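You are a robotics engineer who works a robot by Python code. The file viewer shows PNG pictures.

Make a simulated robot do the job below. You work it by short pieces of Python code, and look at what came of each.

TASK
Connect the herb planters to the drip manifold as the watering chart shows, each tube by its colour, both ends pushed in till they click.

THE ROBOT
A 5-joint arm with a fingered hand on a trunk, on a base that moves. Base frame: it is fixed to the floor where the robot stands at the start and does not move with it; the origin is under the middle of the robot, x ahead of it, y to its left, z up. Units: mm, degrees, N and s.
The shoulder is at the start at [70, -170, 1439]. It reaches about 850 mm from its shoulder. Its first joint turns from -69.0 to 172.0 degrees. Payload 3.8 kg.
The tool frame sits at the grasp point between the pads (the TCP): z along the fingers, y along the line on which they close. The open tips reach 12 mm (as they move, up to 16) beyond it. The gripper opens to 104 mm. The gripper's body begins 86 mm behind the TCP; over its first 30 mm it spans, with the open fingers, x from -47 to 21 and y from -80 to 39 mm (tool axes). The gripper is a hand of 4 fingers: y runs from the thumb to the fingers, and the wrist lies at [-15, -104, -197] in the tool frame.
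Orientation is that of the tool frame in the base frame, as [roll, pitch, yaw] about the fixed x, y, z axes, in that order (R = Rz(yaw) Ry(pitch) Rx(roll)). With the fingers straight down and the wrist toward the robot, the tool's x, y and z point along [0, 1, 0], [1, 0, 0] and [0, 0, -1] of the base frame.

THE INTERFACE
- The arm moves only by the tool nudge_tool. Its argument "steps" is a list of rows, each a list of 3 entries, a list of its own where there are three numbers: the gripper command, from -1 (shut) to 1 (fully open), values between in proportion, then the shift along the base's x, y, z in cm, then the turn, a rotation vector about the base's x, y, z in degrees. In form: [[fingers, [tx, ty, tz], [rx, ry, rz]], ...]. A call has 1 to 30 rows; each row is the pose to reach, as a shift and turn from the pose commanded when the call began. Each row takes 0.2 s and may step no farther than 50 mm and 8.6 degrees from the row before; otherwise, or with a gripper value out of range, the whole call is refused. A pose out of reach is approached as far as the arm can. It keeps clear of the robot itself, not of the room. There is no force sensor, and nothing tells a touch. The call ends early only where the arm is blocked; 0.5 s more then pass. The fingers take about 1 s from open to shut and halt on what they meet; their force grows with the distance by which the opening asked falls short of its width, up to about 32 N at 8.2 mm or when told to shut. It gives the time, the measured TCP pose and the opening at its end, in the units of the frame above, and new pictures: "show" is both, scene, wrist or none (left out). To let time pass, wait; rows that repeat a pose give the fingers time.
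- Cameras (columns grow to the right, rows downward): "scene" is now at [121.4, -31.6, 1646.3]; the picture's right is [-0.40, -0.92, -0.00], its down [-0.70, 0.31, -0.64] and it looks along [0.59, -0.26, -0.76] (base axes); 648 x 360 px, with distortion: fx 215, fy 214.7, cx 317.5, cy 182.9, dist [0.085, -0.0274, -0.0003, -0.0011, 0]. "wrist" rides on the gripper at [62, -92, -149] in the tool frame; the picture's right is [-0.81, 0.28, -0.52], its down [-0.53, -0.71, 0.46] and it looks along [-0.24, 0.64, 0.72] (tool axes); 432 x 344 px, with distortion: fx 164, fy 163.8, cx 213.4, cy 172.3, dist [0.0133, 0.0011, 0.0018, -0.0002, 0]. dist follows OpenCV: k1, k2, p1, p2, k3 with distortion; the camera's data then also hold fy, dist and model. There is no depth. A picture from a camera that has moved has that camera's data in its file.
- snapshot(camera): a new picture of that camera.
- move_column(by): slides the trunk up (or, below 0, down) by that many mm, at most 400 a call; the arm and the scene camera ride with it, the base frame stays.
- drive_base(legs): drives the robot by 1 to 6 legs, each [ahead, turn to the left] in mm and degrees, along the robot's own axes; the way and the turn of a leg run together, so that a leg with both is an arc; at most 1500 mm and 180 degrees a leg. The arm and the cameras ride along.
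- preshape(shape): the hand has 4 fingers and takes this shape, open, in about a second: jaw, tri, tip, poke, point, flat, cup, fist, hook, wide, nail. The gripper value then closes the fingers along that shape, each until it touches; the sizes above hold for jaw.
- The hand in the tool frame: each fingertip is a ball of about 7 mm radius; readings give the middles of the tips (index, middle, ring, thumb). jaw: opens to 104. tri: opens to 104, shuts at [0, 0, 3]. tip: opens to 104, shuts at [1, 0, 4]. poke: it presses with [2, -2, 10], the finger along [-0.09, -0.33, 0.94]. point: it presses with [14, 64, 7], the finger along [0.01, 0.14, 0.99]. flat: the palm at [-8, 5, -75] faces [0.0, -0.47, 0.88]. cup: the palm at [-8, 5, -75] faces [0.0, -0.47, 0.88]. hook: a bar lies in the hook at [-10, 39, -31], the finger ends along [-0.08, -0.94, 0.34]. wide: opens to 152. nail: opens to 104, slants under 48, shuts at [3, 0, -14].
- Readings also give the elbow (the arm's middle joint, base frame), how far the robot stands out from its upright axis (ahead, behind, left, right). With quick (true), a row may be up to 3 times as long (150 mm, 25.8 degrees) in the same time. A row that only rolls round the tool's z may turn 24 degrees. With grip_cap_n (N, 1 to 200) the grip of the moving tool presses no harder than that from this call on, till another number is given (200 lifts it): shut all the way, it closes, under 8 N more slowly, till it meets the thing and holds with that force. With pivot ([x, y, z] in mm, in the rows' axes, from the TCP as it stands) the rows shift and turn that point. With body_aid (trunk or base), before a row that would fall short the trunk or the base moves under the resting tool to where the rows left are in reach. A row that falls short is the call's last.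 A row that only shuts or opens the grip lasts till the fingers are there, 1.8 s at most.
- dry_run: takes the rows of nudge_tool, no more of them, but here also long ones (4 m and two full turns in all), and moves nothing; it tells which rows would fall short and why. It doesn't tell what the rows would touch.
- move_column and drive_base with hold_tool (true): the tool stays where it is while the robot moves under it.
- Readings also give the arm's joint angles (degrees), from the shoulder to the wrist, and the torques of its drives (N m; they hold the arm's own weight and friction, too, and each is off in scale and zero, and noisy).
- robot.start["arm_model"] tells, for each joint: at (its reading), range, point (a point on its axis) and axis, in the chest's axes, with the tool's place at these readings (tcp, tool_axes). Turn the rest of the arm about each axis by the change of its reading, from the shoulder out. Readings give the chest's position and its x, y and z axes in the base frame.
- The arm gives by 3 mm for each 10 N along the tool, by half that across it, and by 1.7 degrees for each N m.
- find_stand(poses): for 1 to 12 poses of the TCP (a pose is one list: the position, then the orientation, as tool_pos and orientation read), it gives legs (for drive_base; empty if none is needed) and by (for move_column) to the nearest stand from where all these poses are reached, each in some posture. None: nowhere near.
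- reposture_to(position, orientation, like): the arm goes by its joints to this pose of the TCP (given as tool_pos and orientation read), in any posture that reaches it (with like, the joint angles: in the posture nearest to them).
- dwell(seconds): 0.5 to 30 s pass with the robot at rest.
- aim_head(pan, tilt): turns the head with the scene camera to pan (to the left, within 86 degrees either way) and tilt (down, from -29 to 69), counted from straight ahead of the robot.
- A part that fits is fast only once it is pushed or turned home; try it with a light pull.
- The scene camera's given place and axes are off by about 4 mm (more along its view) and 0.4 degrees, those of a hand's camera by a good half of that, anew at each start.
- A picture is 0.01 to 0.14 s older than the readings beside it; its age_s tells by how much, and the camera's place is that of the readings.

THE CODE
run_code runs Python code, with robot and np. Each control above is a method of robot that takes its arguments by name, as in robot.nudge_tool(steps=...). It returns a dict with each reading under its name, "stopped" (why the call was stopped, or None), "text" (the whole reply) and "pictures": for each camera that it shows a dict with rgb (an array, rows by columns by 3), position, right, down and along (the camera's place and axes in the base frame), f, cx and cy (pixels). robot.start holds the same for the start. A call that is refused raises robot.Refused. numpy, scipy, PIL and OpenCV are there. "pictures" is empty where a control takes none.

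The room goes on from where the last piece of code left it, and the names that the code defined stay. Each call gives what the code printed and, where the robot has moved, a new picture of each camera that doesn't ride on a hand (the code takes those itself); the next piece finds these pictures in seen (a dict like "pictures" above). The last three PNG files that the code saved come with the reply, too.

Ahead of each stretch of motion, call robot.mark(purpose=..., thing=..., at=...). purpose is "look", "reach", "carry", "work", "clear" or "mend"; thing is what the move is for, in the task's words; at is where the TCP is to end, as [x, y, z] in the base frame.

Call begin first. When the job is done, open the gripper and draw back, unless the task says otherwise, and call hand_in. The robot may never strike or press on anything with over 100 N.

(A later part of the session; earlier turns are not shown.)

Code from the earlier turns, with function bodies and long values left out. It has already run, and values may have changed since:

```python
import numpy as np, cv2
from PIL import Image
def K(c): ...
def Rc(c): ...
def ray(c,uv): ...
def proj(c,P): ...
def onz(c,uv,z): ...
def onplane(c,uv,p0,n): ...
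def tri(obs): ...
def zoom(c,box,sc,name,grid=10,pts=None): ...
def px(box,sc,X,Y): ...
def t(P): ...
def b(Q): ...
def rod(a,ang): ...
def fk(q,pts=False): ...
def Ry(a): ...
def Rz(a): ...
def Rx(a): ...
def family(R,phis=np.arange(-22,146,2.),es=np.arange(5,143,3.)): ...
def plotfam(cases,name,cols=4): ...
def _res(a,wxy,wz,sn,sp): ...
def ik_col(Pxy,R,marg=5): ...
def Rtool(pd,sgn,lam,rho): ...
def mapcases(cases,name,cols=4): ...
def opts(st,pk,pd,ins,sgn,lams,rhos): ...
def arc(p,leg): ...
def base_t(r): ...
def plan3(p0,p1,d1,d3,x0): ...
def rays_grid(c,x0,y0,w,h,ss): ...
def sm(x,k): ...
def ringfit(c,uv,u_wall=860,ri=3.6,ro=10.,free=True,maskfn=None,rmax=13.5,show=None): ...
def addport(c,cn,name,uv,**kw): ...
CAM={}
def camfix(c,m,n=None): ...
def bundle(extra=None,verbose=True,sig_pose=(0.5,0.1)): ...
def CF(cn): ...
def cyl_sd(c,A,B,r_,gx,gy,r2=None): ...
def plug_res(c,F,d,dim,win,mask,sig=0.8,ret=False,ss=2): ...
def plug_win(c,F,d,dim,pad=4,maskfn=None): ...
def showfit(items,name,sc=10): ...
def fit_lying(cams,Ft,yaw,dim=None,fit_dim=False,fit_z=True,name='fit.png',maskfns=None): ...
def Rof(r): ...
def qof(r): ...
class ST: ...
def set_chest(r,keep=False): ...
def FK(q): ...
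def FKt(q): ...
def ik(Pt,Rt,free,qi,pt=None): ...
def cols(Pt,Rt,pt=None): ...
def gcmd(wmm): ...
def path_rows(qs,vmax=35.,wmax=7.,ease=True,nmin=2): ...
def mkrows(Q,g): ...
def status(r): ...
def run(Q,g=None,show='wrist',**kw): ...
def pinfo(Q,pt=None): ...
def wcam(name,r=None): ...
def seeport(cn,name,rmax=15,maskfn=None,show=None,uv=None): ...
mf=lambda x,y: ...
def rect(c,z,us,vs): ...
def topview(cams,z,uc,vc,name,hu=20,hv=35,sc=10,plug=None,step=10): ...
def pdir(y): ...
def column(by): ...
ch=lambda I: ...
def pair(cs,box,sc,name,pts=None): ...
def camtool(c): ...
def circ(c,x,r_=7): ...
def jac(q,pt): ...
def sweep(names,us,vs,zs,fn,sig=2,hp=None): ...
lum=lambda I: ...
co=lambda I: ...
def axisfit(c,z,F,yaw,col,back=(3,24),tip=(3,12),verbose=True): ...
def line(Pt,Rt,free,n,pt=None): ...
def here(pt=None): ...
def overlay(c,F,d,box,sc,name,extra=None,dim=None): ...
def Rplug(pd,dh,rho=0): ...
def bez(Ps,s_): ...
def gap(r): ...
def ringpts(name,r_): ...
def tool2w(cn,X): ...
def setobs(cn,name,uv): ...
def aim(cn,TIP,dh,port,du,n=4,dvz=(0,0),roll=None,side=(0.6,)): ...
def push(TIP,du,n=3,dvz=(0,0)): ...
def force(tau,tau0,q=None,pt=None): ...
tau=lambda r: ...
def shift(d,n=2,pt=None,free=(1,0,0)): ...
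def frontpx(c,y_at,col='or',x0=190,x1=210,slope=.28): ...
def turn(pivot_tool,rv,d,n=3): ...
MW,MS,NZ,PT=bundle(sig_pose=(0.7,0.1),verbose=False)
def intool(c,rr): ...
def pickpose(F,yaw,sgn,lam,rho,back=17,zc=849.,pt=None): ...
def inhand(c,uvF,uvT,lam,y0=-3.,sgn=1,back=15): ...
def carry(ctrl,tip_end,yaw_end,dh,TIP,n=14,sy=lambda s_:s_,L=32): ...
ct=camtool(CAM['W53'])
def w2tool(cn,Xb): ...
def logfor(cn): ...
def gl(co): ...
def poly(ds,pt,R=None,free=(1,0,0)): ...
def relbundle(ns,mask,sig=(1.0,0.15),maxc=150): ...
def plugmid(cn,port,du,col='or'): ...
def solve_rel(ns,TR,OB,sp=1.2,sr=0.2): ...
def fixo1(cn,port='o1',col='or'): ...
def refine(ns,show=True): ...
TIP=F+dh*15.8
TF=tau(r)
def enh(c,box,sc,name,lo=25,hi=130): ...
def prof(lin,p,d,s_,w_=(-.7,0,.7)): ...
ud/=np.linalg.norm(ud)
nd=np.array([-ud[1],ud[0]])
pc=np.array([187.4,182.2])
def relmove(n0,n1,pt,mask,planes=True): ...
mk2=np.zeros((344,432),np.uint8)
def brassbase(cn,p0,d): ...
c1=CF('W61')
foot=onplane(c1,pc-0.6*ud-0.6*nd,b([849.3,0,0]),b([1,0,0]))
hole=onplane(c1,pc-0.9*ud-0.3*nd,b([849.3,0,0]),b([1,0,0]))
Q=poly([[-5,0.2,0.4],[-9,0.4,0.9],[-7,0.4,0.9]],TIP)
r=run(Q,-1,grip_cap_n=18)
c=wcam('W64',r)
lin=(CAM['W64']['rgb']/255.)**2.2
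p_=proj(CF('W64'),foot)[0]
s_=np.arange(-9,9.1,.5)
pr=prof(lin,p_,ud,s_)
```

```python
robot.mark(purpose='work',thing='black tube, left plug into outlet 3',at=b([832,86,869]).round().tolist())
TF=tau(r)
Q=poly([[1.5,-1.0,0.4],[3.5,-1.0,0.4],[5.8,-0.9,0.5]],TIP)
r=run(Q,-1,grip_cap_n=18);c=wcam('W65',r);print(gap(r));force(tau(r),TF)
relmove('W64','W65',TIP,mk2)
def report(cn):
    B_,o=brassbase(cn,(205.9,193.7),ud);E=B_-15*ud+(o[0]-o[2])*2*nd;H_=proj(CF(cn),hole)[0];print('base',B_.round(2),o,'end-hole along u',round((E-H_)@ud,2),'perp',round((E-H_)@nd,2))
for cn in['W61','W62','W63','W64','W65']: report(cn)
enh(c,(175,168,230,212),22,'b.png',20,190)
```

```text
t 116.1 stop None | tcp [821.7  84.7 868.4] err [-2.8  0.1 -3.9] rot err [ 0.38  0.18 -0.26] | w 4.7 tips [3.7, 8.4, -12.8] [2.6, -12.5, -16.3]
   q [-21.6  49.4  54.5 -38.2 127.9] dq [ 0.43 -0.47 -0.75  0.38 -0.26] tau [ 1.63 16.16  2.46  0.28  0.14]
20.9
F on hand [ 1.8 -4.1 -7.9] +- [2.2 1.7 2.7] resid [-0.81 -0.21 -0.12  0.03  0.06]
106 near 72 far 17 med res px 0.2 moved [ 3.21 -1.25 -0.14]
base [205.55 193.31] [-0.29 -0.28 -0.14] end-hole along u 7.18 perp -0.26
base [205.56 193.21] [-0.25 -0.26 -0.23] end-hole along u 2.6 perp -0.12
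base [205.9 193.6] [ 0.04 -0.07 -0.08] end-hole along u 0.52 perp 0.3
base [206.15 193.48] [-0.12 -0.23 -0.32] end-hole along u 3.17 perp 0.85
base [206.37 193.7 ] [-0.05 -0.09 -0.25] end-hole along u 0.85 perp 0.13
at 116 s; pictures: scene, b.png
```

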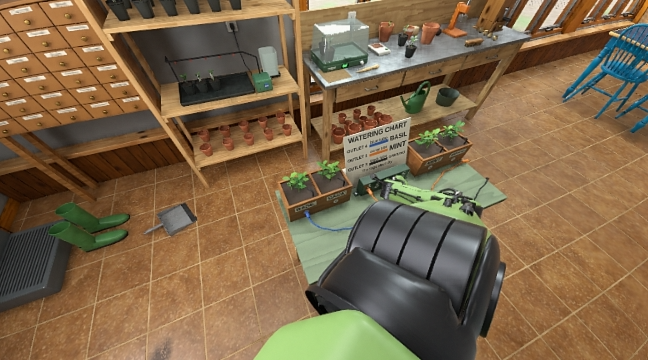

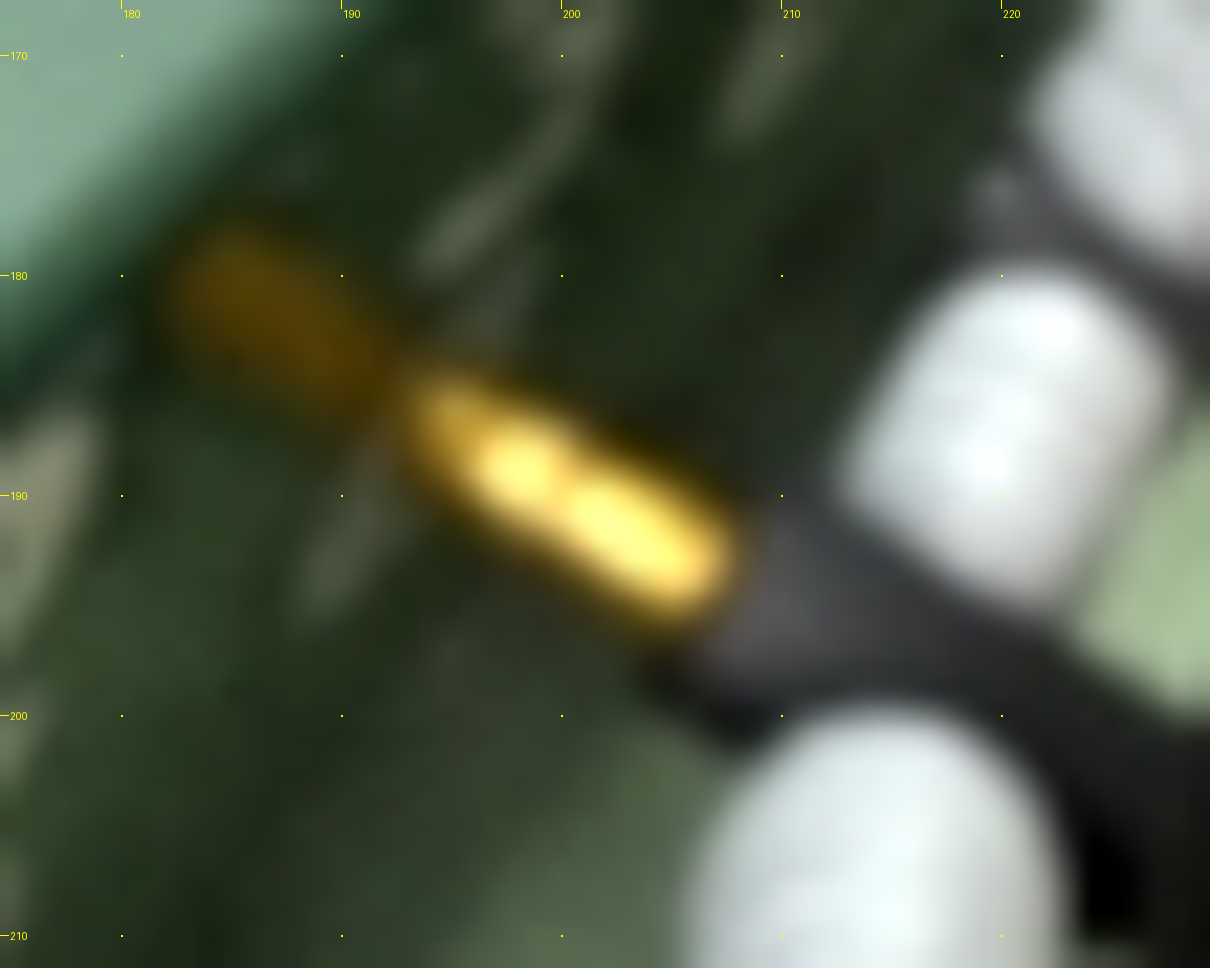

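```python
for cn,p0 in[('W53',(204,195)),('W56',(203.6,194.6)),('W54',(205.5,195.7)),('W57',(206.3,194.3)),('W59',(205.5,194))]:
    cf=CF(cn);p3=proj(cf,b(PT['o3']))[0];u_=proj(cf,b(PT['o3']+[-5,0,0]))[0]-p3;u_/=np.linalg.norm(u_);n_=np.array([-u_[1],u_[0]])
    B_,o=brassbase(cn,p0,u_);lin=(CAM[cn]['rgb']/255.)**2.2
    print(cn,'cam u',t(cf['position'])[0].round(1),'base',B_.round(2),o,'base s',round((B_-p3)@u_,2))
    ax_=u_*np.cos(np.arctan((o[2]-o[0])/7))+n_*np.sin(np.arctan((o[2]-o[0])/7))
    pr=prof(lin,B_,ax_,np.arange(-21,-11.9,.5));print('   brass from -21',((pr[:,0]-pr[:,2])*1000).round().astype(int).tolist())
    if cn in('W53',): continue
    for k in(-16,-13,-7,-5.5,6,7.5,14,18):
        pr=prof(lin,p3+k*n_,u_,np.arange(-5,4.1,.5),(0,));print('  ',k,(pr[:,0]*1000).round(0).astype(int).tolist())
ims=[]
for cn in['W54','W57','W59']:
    enh(CAM[cn],(178,168,212,212),18,'a.png',30,150);ims.append(np.array(Image.open('a.png')))
Image.fromarray(np.hstack(ims)).save('a.png')
```

```text
W53 cam u 824.5 base [203.92 194.52] [-0.51 -0.41 -0.41] base s 35.11
   brass from -21 [8, 8, 9, 10, 11, 14, 18, 24, 36, 56, 90, 137, 192, 247, 295, 336, 376, 421, 466]
W56 cam u 837.6 base [203.35 194.09] [-0.28 -0.35 -0.36] base s 18.07
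   brass from -21 [55, 45, 37, 31, 25, 21, 18, 19, 22, 29, 41, 63, 94, 127, 158, 187, 222, 267, 325]
   -16 [29, 33, 41, 49, 54, 55, 54, 54, 55, 56, 53, 47, 43, 42, 41, 38, 36, 33, 31]
   -13 [23, 25, 28, 32, 37, 42, 47, 51, 52, 50, 48, 45, 42, 39, 38, 36, 31, 28, 26]
   -7 [33, 40, 45, 44, 41, 38, 39, 42, 45, 47, 48, 45, 41, 36, 30, 24, 20, 19, 19]
   -5.5 [39, 44, 45, 44, 43, 43, 44, 47, 52, 55, 53, 48, 43, 37, 30, 25, 22, 20, 21]
   6 [93, 80, 63, 50, 42, 39, 42, 48, 52, 52, 48, 40, 33, 29, 27, 25, 23, 21, 23]
   7.5 [103, 87, 65, 47, 38, 36, 39, 45, 49, 49, 44, 38, 32, 27, 24, 22, 20, 21, 23]
   14 [80, 70, 57, 46, 41, 39, 35, 33, 32, 30, 29, 27, 26, 24, 21, 20, 19, 19, 19]
   18 [78, 69, 60, 52, 46, 42, 39, 38, 37, 34, 31, 29, 27, 25, 23, 23, 24, 24, 25]
W54 cam u 843.8 base [204.82 196.3 ] [1.92 1.44 0.83] base s 15.06
   brass from -21 [-11, -8, -6, -2, 4, 10, 19, 31, 50, 76, 106, 140, 184, 234, 288, 339, 369, 380, 391]
   -16 [105, 92, 81, 71, 61, 51, 43, 38, 40, 47, 53, 54, 50, 42, 35, 30, 30, 31, 32]
   -13 [92, 81, 72, 62, 51, 41, 38, 41, 48, 54, 57, 54, 48, 40, 33, 30, 28, 28, 30]
   -7 [81, 72, 60, 49, 42, 43, 52, 68, 87, 99, 99, 87, 71, 55, 44, 39, 37, 37, 37]
   -5.5 [79, 70, 61, 51, 44, 43, 50, 64, 79, 85, 81, 71, 59, 48, 40, 37, 37, 39, 39]
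   6 [54, 47, 40, 34, 31, 37, 50, 65, 76, 81, 79, 71, 61, 52, 48, 45, 44, 44, 43]
   7.5 [53, 46, 39, 33, 34, 46, 63, 78, 86, 86, 80, 70, 60, 51, 45, 41, 40, 40, 40]
   14 [50, 42, 35, 35, 49, 73, 99, 111, 99, 77, 59, 47, 38, 34, 32, 33, 34, 34, 33]
   18 [46, 39, 33, 34, 45, 62, 76, 82, 79, 69, 57, 46, 38, 33, 31, 31, 31, 30, 30]
W57 cam u 843.9 base [206.12 194.67] [0.73 0.62 0.41] base s 15.7
   brass from -21 [-7, -5, -3, 1, 6, 13, 23, 39, 59, 77, 91, 102, 121, 149, 183, 218, 252, 283, 313]
   -16 [87, 78, 69, 61, 54, 45, 36, 31, 31, 33, 36, 38, 37, 34, 31, 30, 30, 30, 31]
   -13 [80, 70, 62, 54, 46, 38, 33, 35, 43, 51, 53, 48, 40, 33, 28, 25, 25, 26, 26]
   -7 [66, 57, 49, 41, 34, 29, 30, 37, 46, 55, 60, 58, 50, 41, 34, 30, 28, 28, 28]
   -5.5 [64, 56, 49, 42, 34, 31, 33, 40, 50, 58, 59, 54, 47, 41, 36, 32, 30, 29, 29]
   6 [44, 38, 33, 28, 24, 24, 29, 39, 49, 52, 49, 42, 34, 27, 24, 24, 25, 26, 26]
   7.5 [43, 38, 33, 28, 25, 28, 39, 52, 60, 60, 53, 45, 37, 31, 28, 28, 29, 29, 28]
   14 [38, 33, 29, 27, 32, 46, 65, 80, 80, 66, 48, 33, 26, 22, 22, 23, 24, 24, 25]
   18 [35, 31, 28, 29, 37, 51, 62, 64, 58, 50, 40, 32, 25, 22, 21, 22, 23, 24, 24]
W59 cam u 841.7 base [205.38 193.66] [-0.27 -0.22 -0.25] base s 14.8
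   brass from -21 [-7, -4, 0, 6, 14, 24, 41, 63, 86, 104, 117, 126, 134, 144, 157, 175, 199, 234, 281]
   -16 [56, 46, 38, 33, 33, 38, 46, 52, 52, 50, 48, 46, 42, 36, 30, 27, 27, 29, 30]
   -13 [47, 40, 34, 28, 27, 30, 34, 38, 40, 40, 40, 39, 34, 28, 23, 21, 21, 22, 25]
   -7 [35, 29, 26, 28, 35, 44, 51, 57, 62, 63, 58, 49, 40, 33, 28, 25, 25, 25, 27]
   -5.5 [34, 29, 27, 31, 41, 51, 58, 60, 59, 57, 54, 49, 40, 33, 29, 28, 28, 29, 30]
   6 [28, 32, 42, 55, 64, 64, 59, 53, 50, 50, 46, 37, 28, 23, 21, 20, 20, 21, 22]
   7.5 [27, 33, 49, 71, 86, 83, 70, 59, 54, 52, 47, 40, 32, 27, 24, 23, 23, 24, 25]
   14 [27, 38, 57, 76, 86, 81, 68, 54, 44, 37, 32, 29, 27, 26, 26, 26, 27, 28, 28]
   18 [23, 33, 49, 66, 76, 74, 64, 52, 44, 37, 32, 27, 24, 22, 23, 23, 24, 25, 26]
at 116 s; pictures: a.png
```

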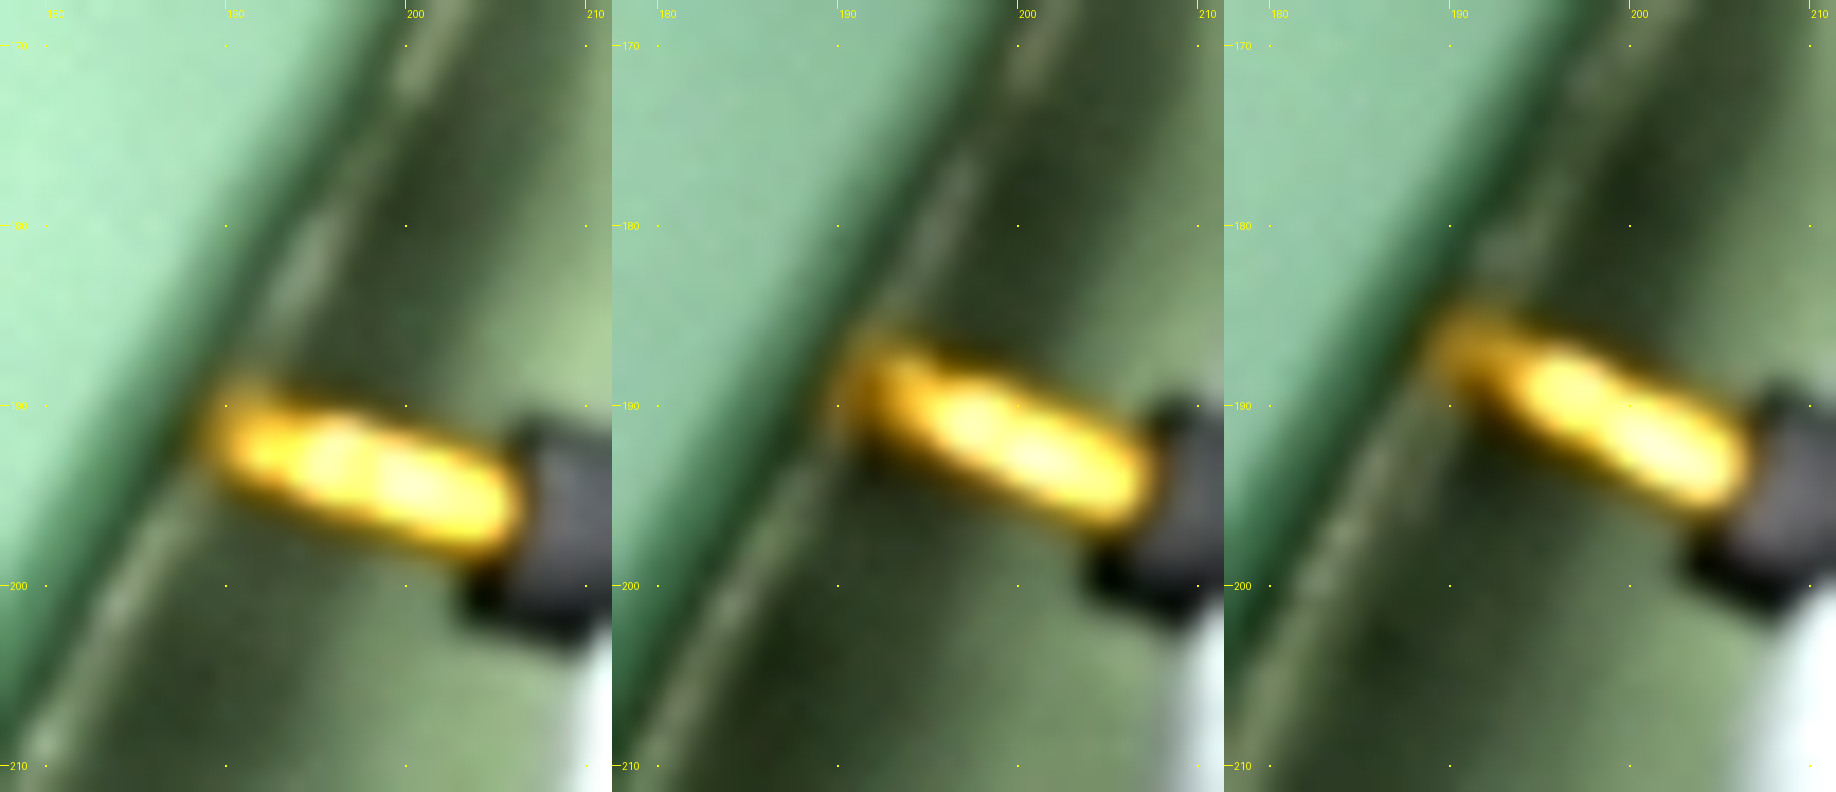

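```python
Q=poly([[-4.5,0.8,0.9],[-6.5,1.9,2.4],[-3.5,1.9,2.4],[-1.5,1.9,2.4],[0.5,1.9,2.4]],TIP)
r=run(Q,-1,grip_cap_n=18);c=wcam('W66',r);print(gap(r));force(tau(r),TF)
relmove('W65','W66',TIP,mk2);report('W66')
enh(c,(175,168,230,212),22,'b.png',20,190)
```

```text
t 117.3 stop None | tcp [822.3  87.9 872.5] err [-2.7  1.5 -2.3] rot err [0.32 0.01 0.06] | w 5.1 tips [3.7, 8.0, -13.1] [2.6, -12.5, -16.3]
   q [-22.8  50.   56.4 -39.2 128.8] dq [-0.25 -0.13 -0.04  0.33  0.26] tau [ 1.49 14.88  1.63  0.15  0.05]
20.5
F on hand [-0.6 -1.3 -2.1] +- [2.1 1.6 2.6] resid [-0.46 -0.3  -0.07  0.02  0.06]
108 near 73 far 19 med res px 0.18 moved [1.11 1.56 2.54]
base [206.2  194.25] [0.63 0.48 0.31] end-hole along u -0.59 perp 0.56
at 117 s; pictures: scene, b.png
```

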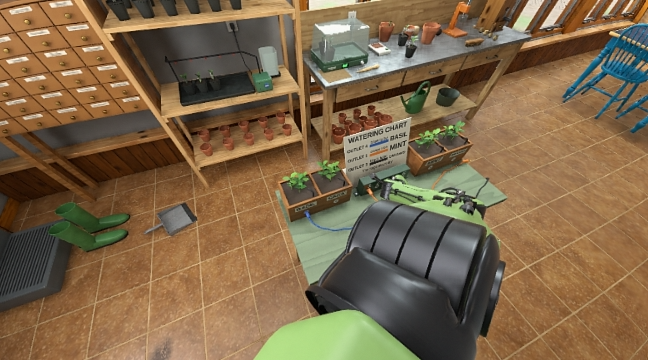

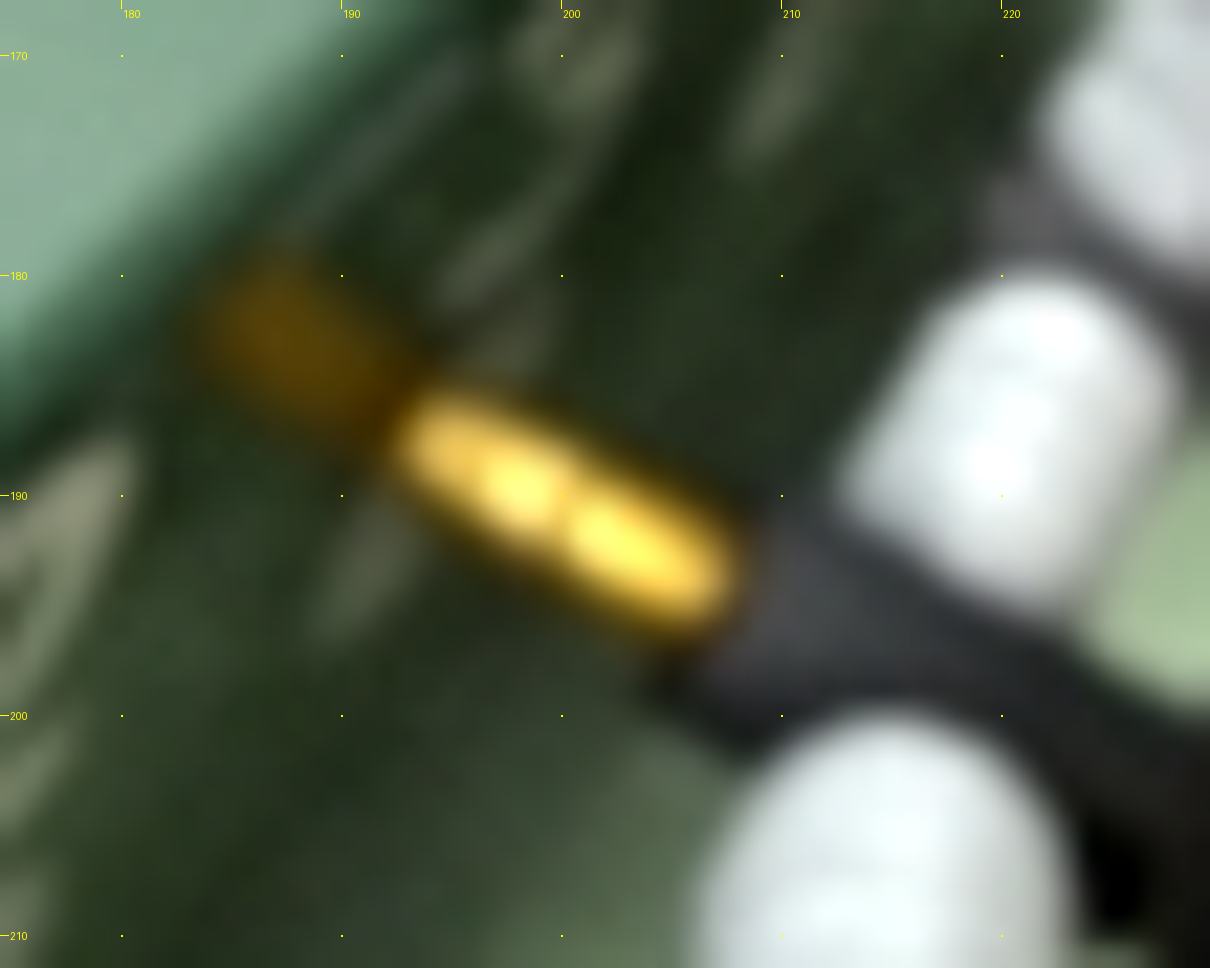

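```python
Q=poly([[1.5,0.1,0.3],[3,0.2,0.6]],TIP)
r=run(Q,-1,grip_cap_n=18);c=wcam('W67',r);print(gap(r));force(tau(r),TF)
relmove('W66','W67',TIP,mk2);report('W67')
enh(c,(175,168,230,212),22,'b.png',20,190)
```

```text
t 118.1 stop None | tcp [825.1  85.5 873.4] err [-2.9 -1.1 -2. ] rot err [ 0.09  0.22 -0.03] | w 5.0 tips [6.2, 8.3, -13.2] [1.7, -11.8, -16.3]
   q [-21.8  49.8  55.6 -39.4 127.8] dq [ 0.07 -0.27 -0.38  0.19 -0.18] tau [ 3.56 16.24  2.36  0.51  0.07]
20.1
F on hand [-3.7 -1.  -1.7] +- [2.1 1.7 2.6] resid [ 0.24 -0.08  0.02 -0.01  0.  ]
113 near 77 far 16 med res px 0.15 moved [ 1.33 -1.63  0.24]
base [204.98 195.82] [3.41 2.96 2.28] end-hole along u -1.79 perp 2.85
at 118 s; pictures: scene, b.png
```

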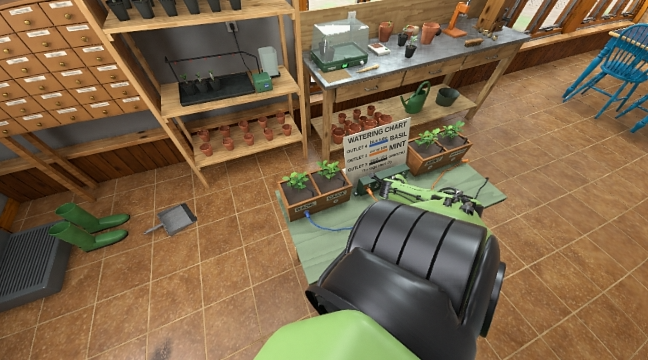

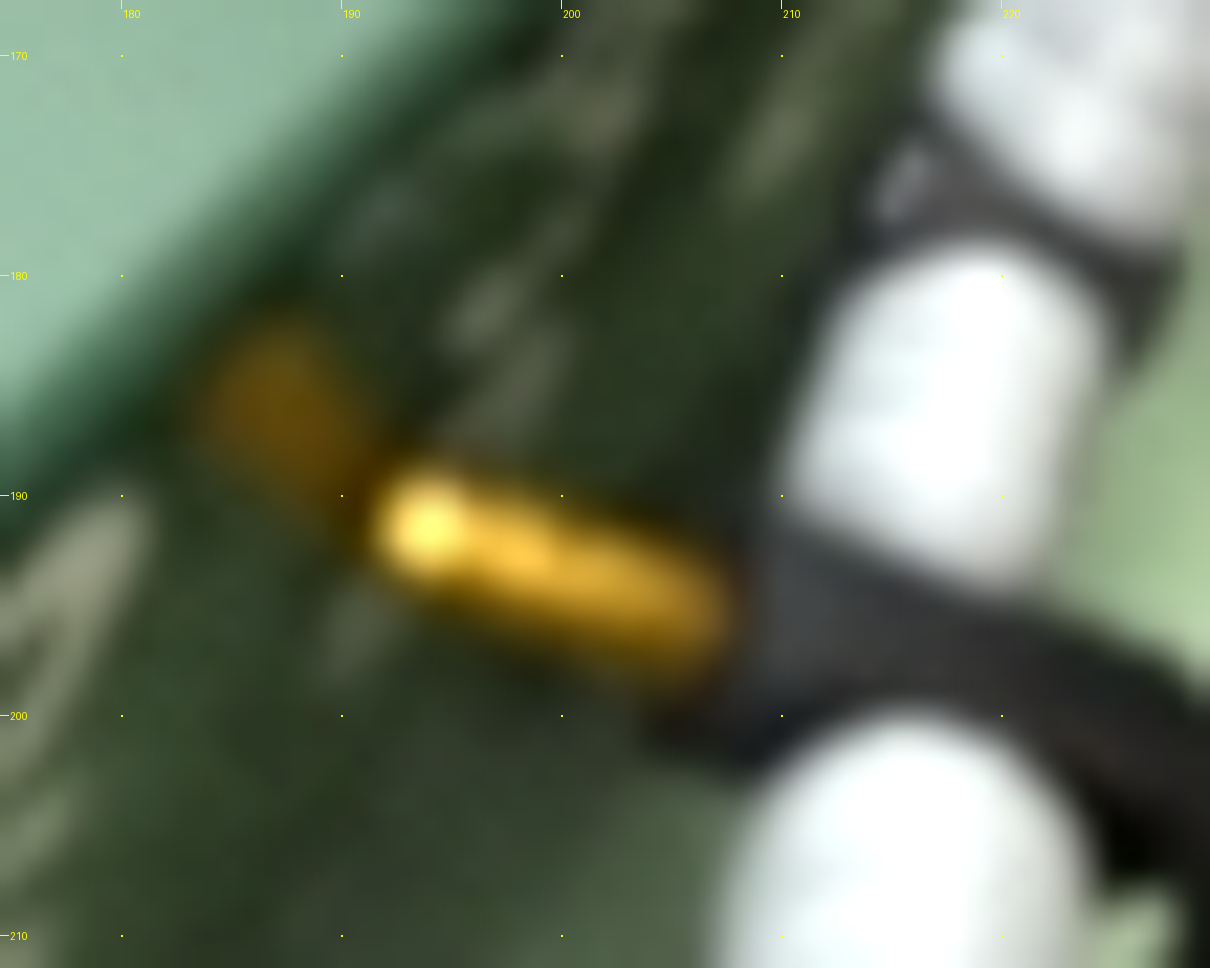

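```python
robot.mark(purpose='mend',thing='black tube, left plug: feel for the mouth of outlet 3',at=b([822,85,870]).round().tolist())
Q=poly([[-3,-0.8,-0.8],[-3,-1.8,-1.4]],TIP)
r=run(Q,-1,grip_cap_n=14);c=wcam('W68',r);print(gap(r));force(tau(r),TF)
relmove('W66','W68',TIP,mk2);report('W68')
enh(c,(175,168,230,212),22,'b.png',20,190)
```

```text
t 119.1 stop None | tcp [822.6  83.9 872.6] err [-2.4 -1.  -1.3] rot err [0.24 0.2  0.06] | w 4.8 tips [3.9, 7.6, -12.9] [2.9, -12.3, -16.5]
   q [-22.1  49.8  55.2 -38.6 128.1] dq [ 0.16 -0.25 -0.56  0.43 -0.22] tau [ 1.5  15.58  1.69 -0.03  0.03]
19.9
F on hand [ 1.6 -2.3 -5.2] +- [2.1 1.7 2.7] resid [-0.09  0.01 -0.01  0.    0.  ]
114 near 74 far 20 med res px 0.15 moved [ 0.15 -1.46 -0.48]
base [205.78 194.45] [1.38 1.17 0.7 ] end-hole along u -0.7 perp 0.92
at 119 s; pictures: scene, b.png
```

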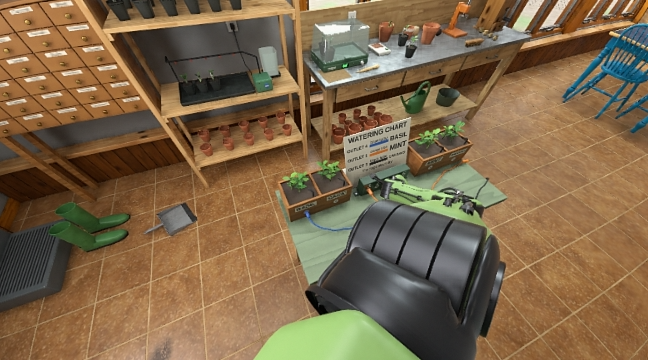

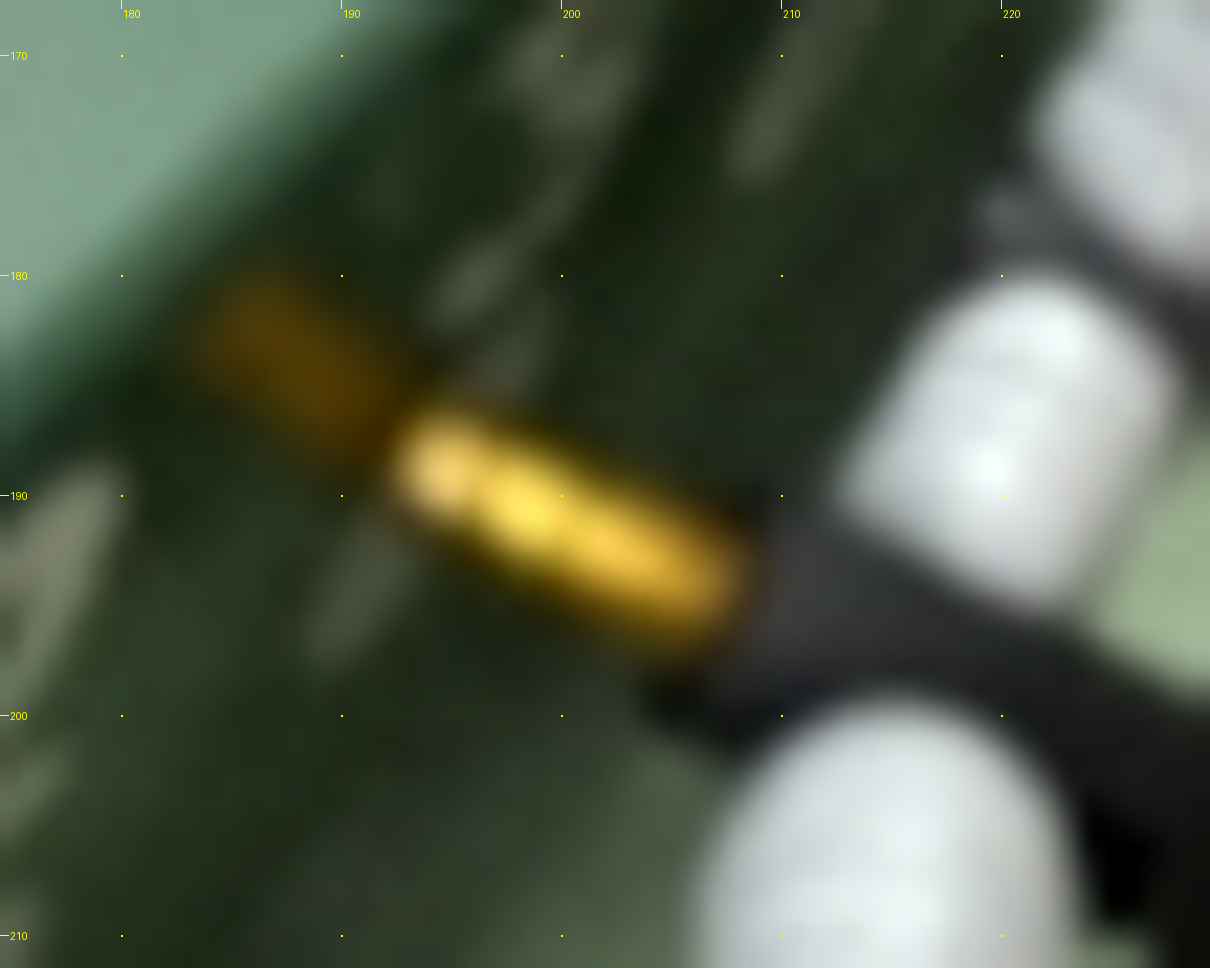

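```python
def meas(cn,p0=(205.9,194.2)):
    cf=CF(cn);H_=proj(cf,hole)[0];u_=proj(cf,hole+b([-5,0,0]))[0]-H_;u_/=np.linalg.norm(u_);n_=np.array([-u_[1],u_[0]])
    B_,o=brassbase(cn,p0,u_);E=B_-15*u_+(o[0]-o[2])*2*n_;return (E-H_)@u_,(E-H_)@n_,np.degrees((o[0]-o[2])/7)
print(meas('W68'))
Q=poly([[0.4,-1.1,-0.5],[0.6,-2.2,-1.0]],TIP)
r=run(Q,-1,grip_cap_n=14);c=wcam('W69',r);print(gap(r))
relmove('W68','W69',TIP,mk2);print(meas('W69'))
enh(c,(175,168,230,212),22,'b.png',20,190)
```

```text
(np.float64(-0.6290858371935919), np.float64(0.8508279987594886), np.float64(4.747364588226821))
t 120.0 stop None | tcp [823.7  82.4 870.4] err [-1.9 -0.2 -2.5] rot err [ 0.14  0.18 -0.07] | w 4.4 tips [5.1, 7.8, -12.0] [3.4, -13.1, -15.8]
   q [-21.5  49.6  54.1 -37.9 127.6] dq [ 0.21 -0.31 -0.61  0.43 -0.28] tau [ 2.   15.46  2.01  0.34  0.1 ]
20.9
106 near 73 far 17 med res px 0.19 moved [-0.29 -2.18 -0.64]
(np.float64(-0.28980503054984186), np.float64(0.2666681714979451), np.float64(5.81142906489835))
at 120 s; pictures: scene, b.png
```

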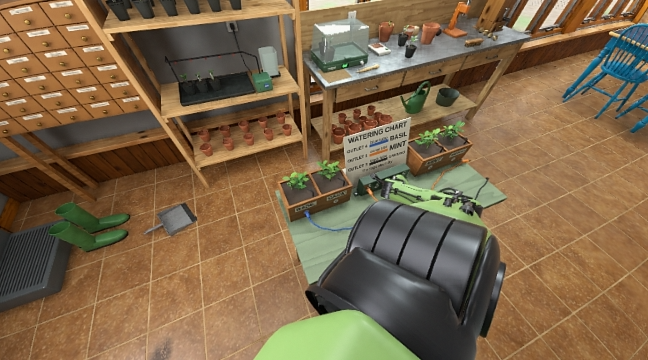

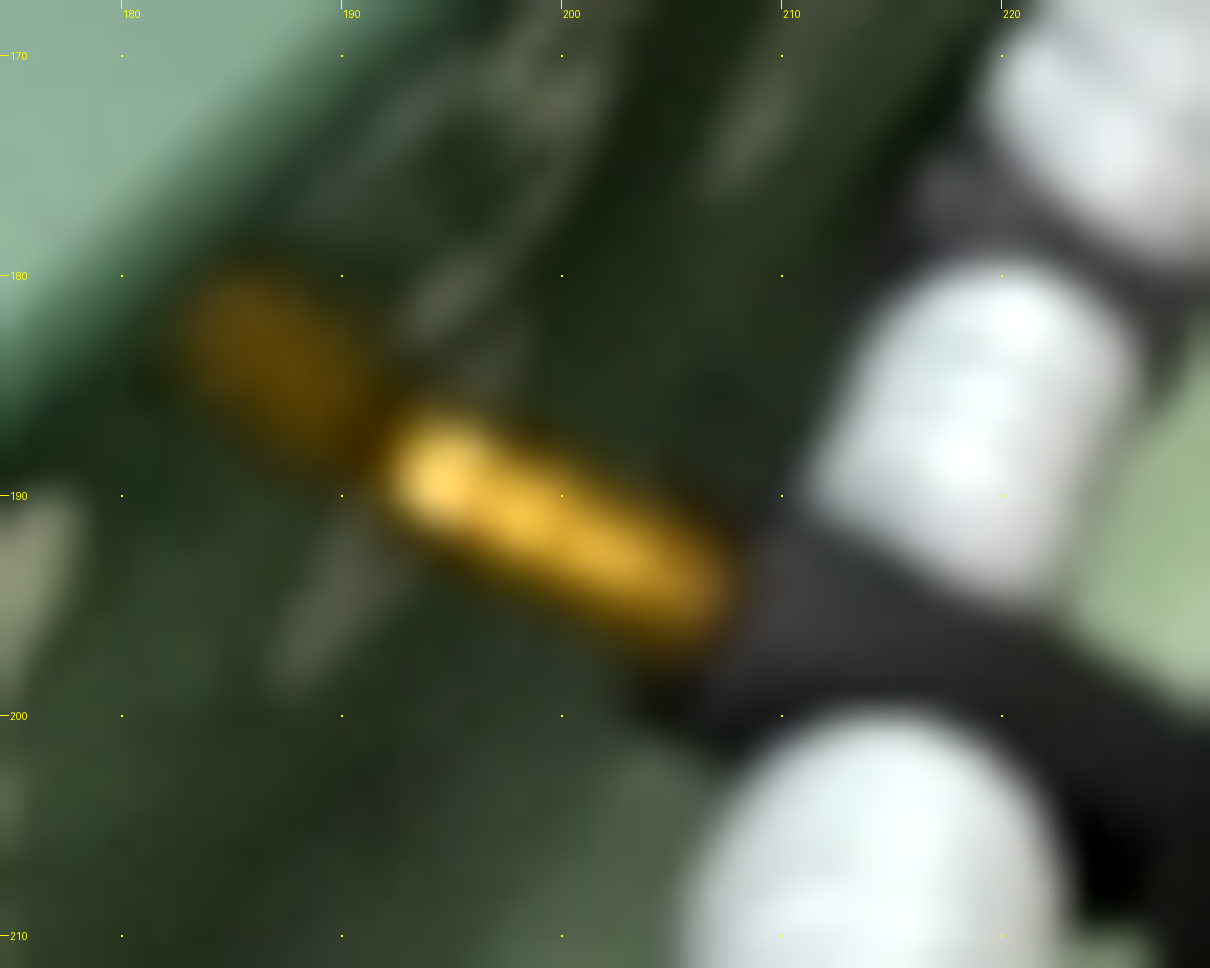

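```python
Q=poly([[-0.1,-0.6,-0.8],[-0.2,-1.2,-1.6]],TIP)
r=run(Q,-1,grip_cap_n=14);c=wcam('W70',r);print(gap(r))
relmove('W69','W70',TIP,mk2);print(meas('W70'))
enh(c,(175,168,230,212),22,'b.png',20,190)
```

```text
t 120.7 stop None | tcp [824.3  82.1 868.5] err [-1.1  0.7 -2.8] rot err [ 0.22  0.13 -0.01] | w 4.6 tips [3.7, 7.6, -13.4] [3.4, -13.1, -15.8]
   q [-21.   49.4  53.4 -37.3 127.2] dq [ 0.31 -0.33 -0.48  0.39 -0.38] tau [ 2.24 15.91  1.85  0.24  0.11]
20.7
112 near 75 far 18 med res px 0.09 moved [ 0.41 -0.2  -0.9 ]
(np.float64(-0.10154589469498218), np.float64(-0.4549653394564651), np.float64(4.010704565915762))
at 121 s; pictures: scene, b.png
```

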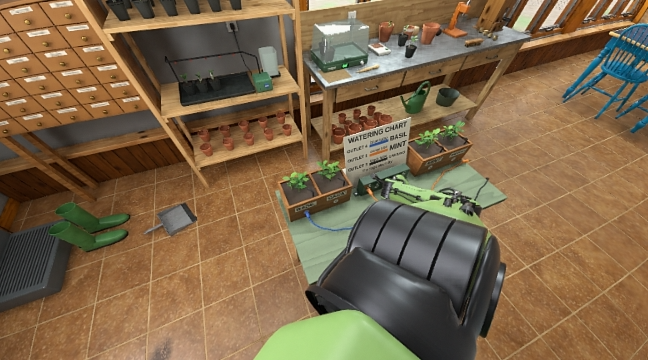

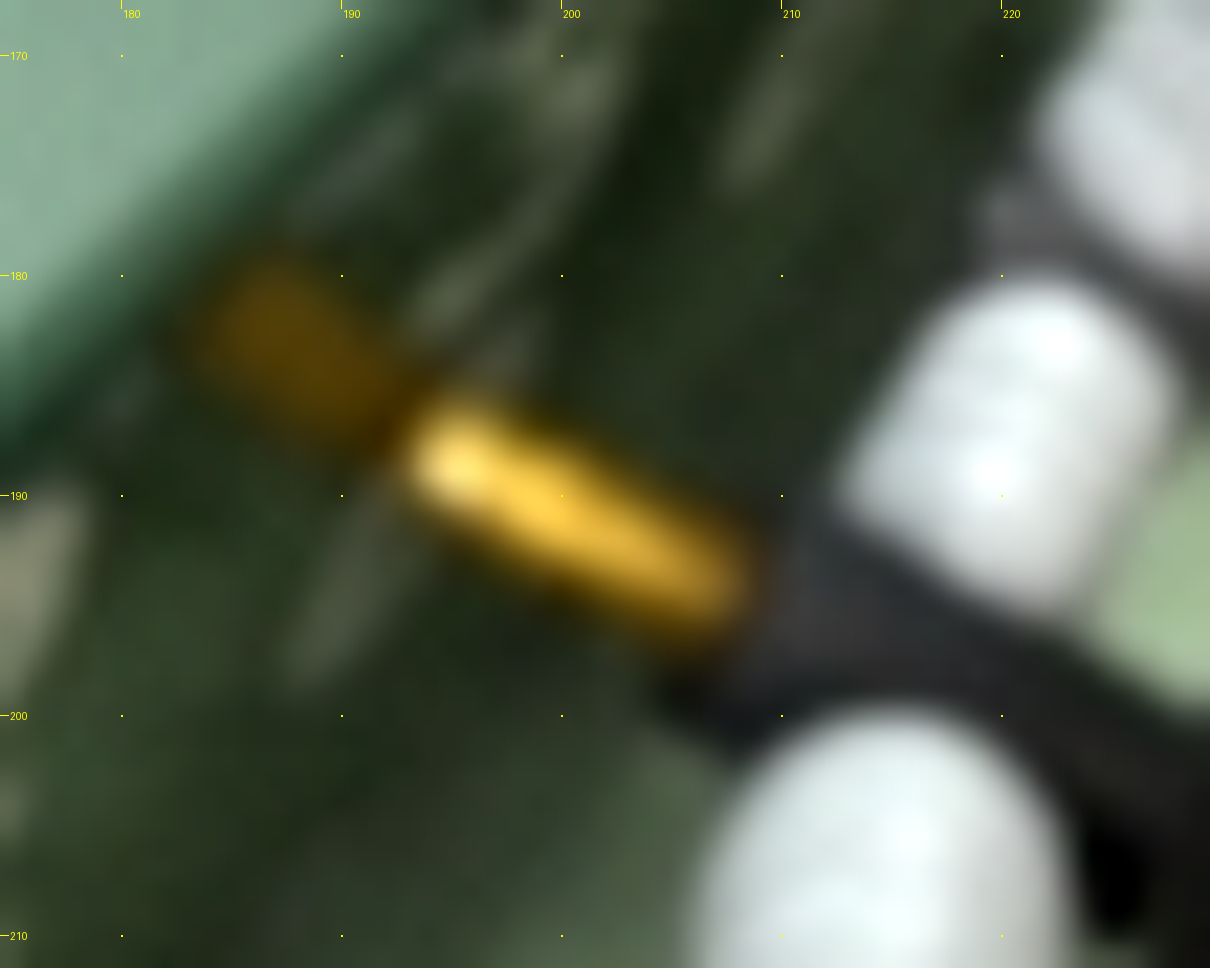

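```python
def brass(cn,pF,pT):
    lin=(CAM[cn]['rgb']/255.)**2.2;pF=np.array(pF,float);pT=np.array(pT,float)
    for it in range(2):
        d=(pF-pT)/np.linalg.norm(pF-pT);n_=np.array([-d[1],d[0]]);s2=np.arange(-5,5.01,.1);o=[]
        for k in(-11.5,-9,-6,-3.5):
            y=prof(lin,pF+k*d,n_,s2,(-1,0,1));y=y[:,0]-.75*y[:,1]-.25*y[:,2];y=np.sqrt(np.clip(y-.15*y.max(),0,None));o.append((y*s2).sum()/y.sum())
        a1,a0=np.polyfit([-11.5,-9,-6,-3.5],o,1);pF,pT=pF+a0*n_,pF+a0*n_+(-15)*(d+a1*n_)
    d=(pF-pT)/np.linalg.norm(pF-pT);s_=np.arange(-21,6,.05);y=prof(lin,pF,d,s_,(-1.5,-.7,0,.7,1.5));y=y[:,0]-.75*y[:,1]-.25*y[:,2];g=np.gradient(y)
    e0=s_[np.argmax(np.where(s_<-13.3,g,-9))];e1=s_[np.argmin(np.where(s_>-2.5,g,9))]
    return pF+e1*d,pF+e0*d,e1-e0,np.degrees(np.arctan2(d[1],d[0]))
G0={'W49':((205.2,193),(190,187.4)),'W50':((205,194.4),(189.5,188.5)),'W51':((205,194.6),(189.4,188.2)),'W52':((204.2,195.2),(189.3,188)),'W53':((204.2,195.2),(189.3,188)),'W56':((203.6,194.6),(189.3,188)),
'W60':((205.7,193.6),(192.7,185.5)),'W61':((205.7,193.6),(192.7,185.5)),'W62':((205.7,193.6),(192.7,185.5)),'W63':((206,193.6),(192.7,185.8)),'W64':((206.2,193.6),(192.7,186)),'W65':((206.4,193.7),(192.7,186)),'W66':((206.4,194.3),(192.7,187)),'W67':((207,196),(192,191)),'W68':((207,194.5),(192.7,188)),'W69':((207,195),(192.7,188.5)),'W70':((207.5,195),(193.2,187.8)),
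'W33':((202.5,193.1),(188.3,186.1)),'W34':((202.5,193.1),(188.3,186.1)),'W35':((202.5,193.1),(188.3,186.1)),'W36':((202.5,193.1),(188.3,186.1)),'W37':((202.5,193.1),(188.3,186.1))}
for cn,(a1,a2) in G0.items():
    B_,E_,L_,an=brass(cn,a1,a2);print(cn,B_.round(1),E_.round(1),round(L_,2),round(an,1))
def model_len(F,d):
    an=np.linspace(0,6.283,90);e1=np.cross(d,[0.1,1,0.2]);e1/=np.linalg.norm(e1);e2=np.cross(d,e1);ring=np.outer(np.cos(an),e1)+np.outer(np.sin(an),e2)
    p0_,p1_=proj(ct,F)[0],proj(ct,F+d*15.8)[0];a=(p1_-p0_)/np.linalg.norm(p1_-p0_);rr=ray(ct,p0_);rr=rr/np.linalg.norm(rr);dr=d@rr
    end=((proj(ct,F+d*15.8+2.0*ring)-p0_)@a).max();base=((proj(ct,F+6.5*ring)-p0_)@a).max() if dr>0 else ((proj(ct,F+2.8*ring)-p0_)@a).min()
    return round(end-base,2),round(dr,3)
import io,contextlib
def ih(*a,**k):
    with contextlib.redirect_stdout(io.StringIO()): return inhand(*a,**k)
for cn,y0,lams in[('W51',-1.5,(15,)),('W53',-2,(5,10,15)),('W61',-1.5,(5,10,15,20)),('W70',-1.5,(-5,0,5,10,15))]:
    for lam in lams:
        F9,d9=ih(ct,*G0[cn],lam,y0=y0,back=13 if cn<'W6' else 11.5);print(cn,lam,'yaw',np.degrees(np.arcsin(d9[1])).round(1),model_len(F9,d9))
```

```text
W49 [204.7 192.9] [190.3 187.1] 15.45 22.0
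W50 [204.7 194.3] [190.4 188.8] 15.3 21.0
W51 [204.2 193.8] [189.8 188.5] 15.4 20.4
W52 [203.9 194.7] [190.2 188.5] 15.1 24.4
W53 [203.9 194.7] [190.4 188.8] 14.8 23.6
W56 [203.3 194. ] [191.6 188.7] 12.85 24.4
W60 [205.7 193.1] [193.4 185.5] 14.4 31.9
W61 [205.7 193.3] [193.3 185.3] 14.75 32.8
W62 [205.5 193.1] [193.5 185.6] 14.15 32.1
W63 [206.  193.5] [194.  186.5] 13.9 30.4
W64 [206.3 193.3] [193.9 186.3] 14.35 29.6
W65 [206.6 193.7] [194.2 186.5] 14.3 30.2
W66 [206.7 194.3] [193.8 187.1] 14.75 29.1
W67 [206.5 195.6] [192.7 191. ] 14.6 18.5
W68 [206.8 194.6] [193.7 188.1] 14.7 26.2
W69 [206.7 194.8] [193.5 188.6] 14.65 25.3
W70 [207.  194.4] [194.3 187.9] 14.25 27.2
W33 [202.9 192.4] [188.6 186.1] 15.6 23.7
W34 [202.9 192.4] [188.5 186.1] 15.7 23.5
W35 [202.8 192.5] [188.2 186.4] 15.9 22.5
W36 [202.5 192.9] [189.  187.1] 14.65 23.6
W37 [201.9 194. ] [188.1 188.6] 14.85 21.4
W51 15 yaw -0.9 (np.float64(15.55), np.float64(-0.062))
W53 5 yaw -3.0 (np.float64(16.11), np.float64(-0.225))
W53 10 yaw 0.1 (np.float64(15.65), np.float64(-0.124))
W53 15 yaw 3.2 (np.float64(15.29), np.float64(-0.022))
W61 5 yaw 3.9 (np.float64(15.83), np.float64(-0.164))
W61 10 yaw 7.2 (np.float64(15.39), np.float64(-0.061))
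W61 15 yaw 10.4 (np.float64(14.92), np.float64(0.042))
W61 20 yaw 13.5 (np.float64(14.09), np.float64(0.142))
W70 -5 yaw -8.4 (np.float64(16.55), np.float64(-0.427))
W70 0 yaw -5.3 (np.float64(16.45), np.float64(-0.333))
W70 5 yaw -2.1 (np.float64(16.17), np.float64(-0.234))
W70 10 yaw 1.1 (np.float64(15.72), np.float64(-0.132))
W70 15 yaw 4.3 (np.float64(15.35), np.float64(-0.029))
at 121 s; pictures: none, as the robot has not moved
```

```python
print('orange tube',[t(onz(CF('W53'),p_,843)).round(0)[:2] for p_ in[(235,283),(255,265),(266,240)]],'blue',[t(onz(CF('W53'),p_,843)).round(0)[:2] for p_ in[(281,330),(275,280),(270,236)]])
C0=ST.C.copy();PIN=np.array([4.,-1.5,-13.8])
for lam in(20,25,30,35):
    d9=np.array([np.cos(np.radians(lam)),np.sin(np.radians(6)),np.sin(np.radians(lam))]);d9/=np.linalg.norm(d9)
    for dc in(0,20,38):
        ST.C=C0+[0,0,dc];out=[]
        for P_ in([806,88,849.5],[822,88,883],[838,88,883]):
            q,e,ro=ik(np.array(P_,float),Rplug(pdir(0),d9),[1,0,0],ST.q,PIN);out.append((q.round(0).tolist(),round(e,1),round(ro,1)))
        P,R=FKt(q);print(lam,dc,out,'cam u',(P+R@[62,-92,-149])[0].round(0)-16)
ST.C=C0
```

```text
orange tube [array([757., 143.]), array([736., 121.]), array([722.,  88.])] blue [array([712., 164.]), array([714., 128.]), array([716.,  80.])]
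20 0 [([-16.0, 45.0, 45.0, -34.0, 131.0], np.float64(0.0), np.float64(-3.1)), ([-20.0, 49.0, 54.0, -42.0, 133.0], np.float64(0.0), np.float64(-6.8)), ([-15.0, 48.0, 50.0, -41.0, 129.0], np.float64(0.0), np.float64(-6.8))] cam u 821.0
20 20 [([-10.0, 43.0, 34.0, -26.0, 126.0], np.float64(0.0), np.float64(-1.3)), ([-15.0, 46.0, 47.0, -37.0, 129.0], np.float64(0.0), np.float64(-4.7)), ([-10.0, 46.0, 41.0, -35.0, 126.0], np.float64(0.0), np.float64(-4.7))] cam u 821.0
20 38 [([4.0, 41.0, 11.0, -13.0, 118.0], np.float64(1.5), np.float64(0.7)), ([-10.0, 44.0, 38.0, -31.0, 126.0], np.float64(0.0), np.float64(-2.8)), ([-4.0, 44.0, 30.0, -28.0, 122.0], np.float64(0.0), np.float64(-2.7))] cam u 821.0
25 0 [([-18.0, 46.0, 45.0, -27.0, 136.0], np.float64(0.0), np.float64(0.5)), ([-23.0, 49.0, 54.0, -36.0, 139.0], np.float64(0.0), np.float64(-3.0)), ([-18.0, 49.0, 50.0, -35.0, 136.0], np.float64(0.0), np.float64(-3.5))] cam u 808.0
25 20 [([-11.0, 43.0, 33.0, -20.0, 132.0], np.float64(0.0), np.float64(2.0)), ([-18.0, 47.0, 46.0, -30.0, 136.0], np.float64(0.0), np.float64(-1.2)), ([-13.0, 46.0, 42.0, -29.0, 132.0], np.float64(0.0), np.float64(-1.6))] cam u 808.0
25 38 [([2.0, 41.0, 11.0, -7.0, 123.0], np.float64(2.6), np.float64(3.1)), ([-12.0, 44.0, 37.0, -24.0, 132.0], np.float64(0.0), np.float64(0.3)), ([-6.0, 44.0, 30.0, -22.0, 127.0], np.float64(0.0), np.float64(-0.0))] cam u 808.0
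30 0 [([-19.0, 46.0, 42.0, -19.0, 142.0], np.float64(0.0), np.float64(5.0)), ([-25.0, 50.0, 53.0, -28.0, 146.0], np.float64(0.0), np.float64(1.8)), ([-20.0, 49.0, 50.0, -28.0, 142.0], np.float64(0.0), np.float64(0.8))] cam u 795.0
30 20 [([-11.0, 43.0, 29.0, -11.0, 136.0], np.float64(0.0), np.float64(5.8)), ([-19.0, 47.0, 45.0, -23.0, 142.0], np.float64(0.0), np.float64(3.2)), ([-14.0, 46.0, 40.0, -22.0, 138.0], np.float64(0.0), np.float64(2.3))] cam u 795.0
30 38 [([0.0, 41.0, 11.0, -2.0, 128.0], np.float64(5.5), np.float64(6.0)), ([-13.0, 44.0, 35.0, -17.0, 137.0], np.float64(0.0), np.float64(4.2)), ([-7.0, 44.0, 28.0, -14.0, 132.0], np.float64(0.0), np.float64(3.4))] cam u 795.0
35 0 [([-19.0, 45.0, 38.0, -10.0, 147.0], np.float64(0.0), np.float64(10.1)), ([-26.0, 50.0, 51.0, -19.0, 153.0], np.float64(0.0), np.float64(7.7)), ([-21.0, 49.0, 47.0, -20.0, 149.0], np.float64(0.0), np.float64(6.1))] cam u 783.0
35 20 [([-9.0, 42.0, 22.0, -1.0, 140.0], np.float64(0.0), np.float64(9.9)), ([-20.0, 47.0, 42.0, -14.0, 147.0], np.float64(0.0), np.float64(8.3)), ([-15.0, 46.0, 37.0, -14.0, 143.0], np.float64(0.0), np.float64(6.9))] cam u 783.0
35 38 [([-1.0, 41.0, 10.0, 4.0, 134.0], np.float64(9.8), np.float64(9.3)), ([-12.0, 44.0, 31.0, -8.0, 142.0], np.float64(0.0), np.float64(8.6)), ([-5.0, 43.0, 23.0, -6.0, 136.0], np.float64(0.0), np.float64(7.2))] cam u 783.0
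at 121 s; pictures: none, as the robot has not moved
```

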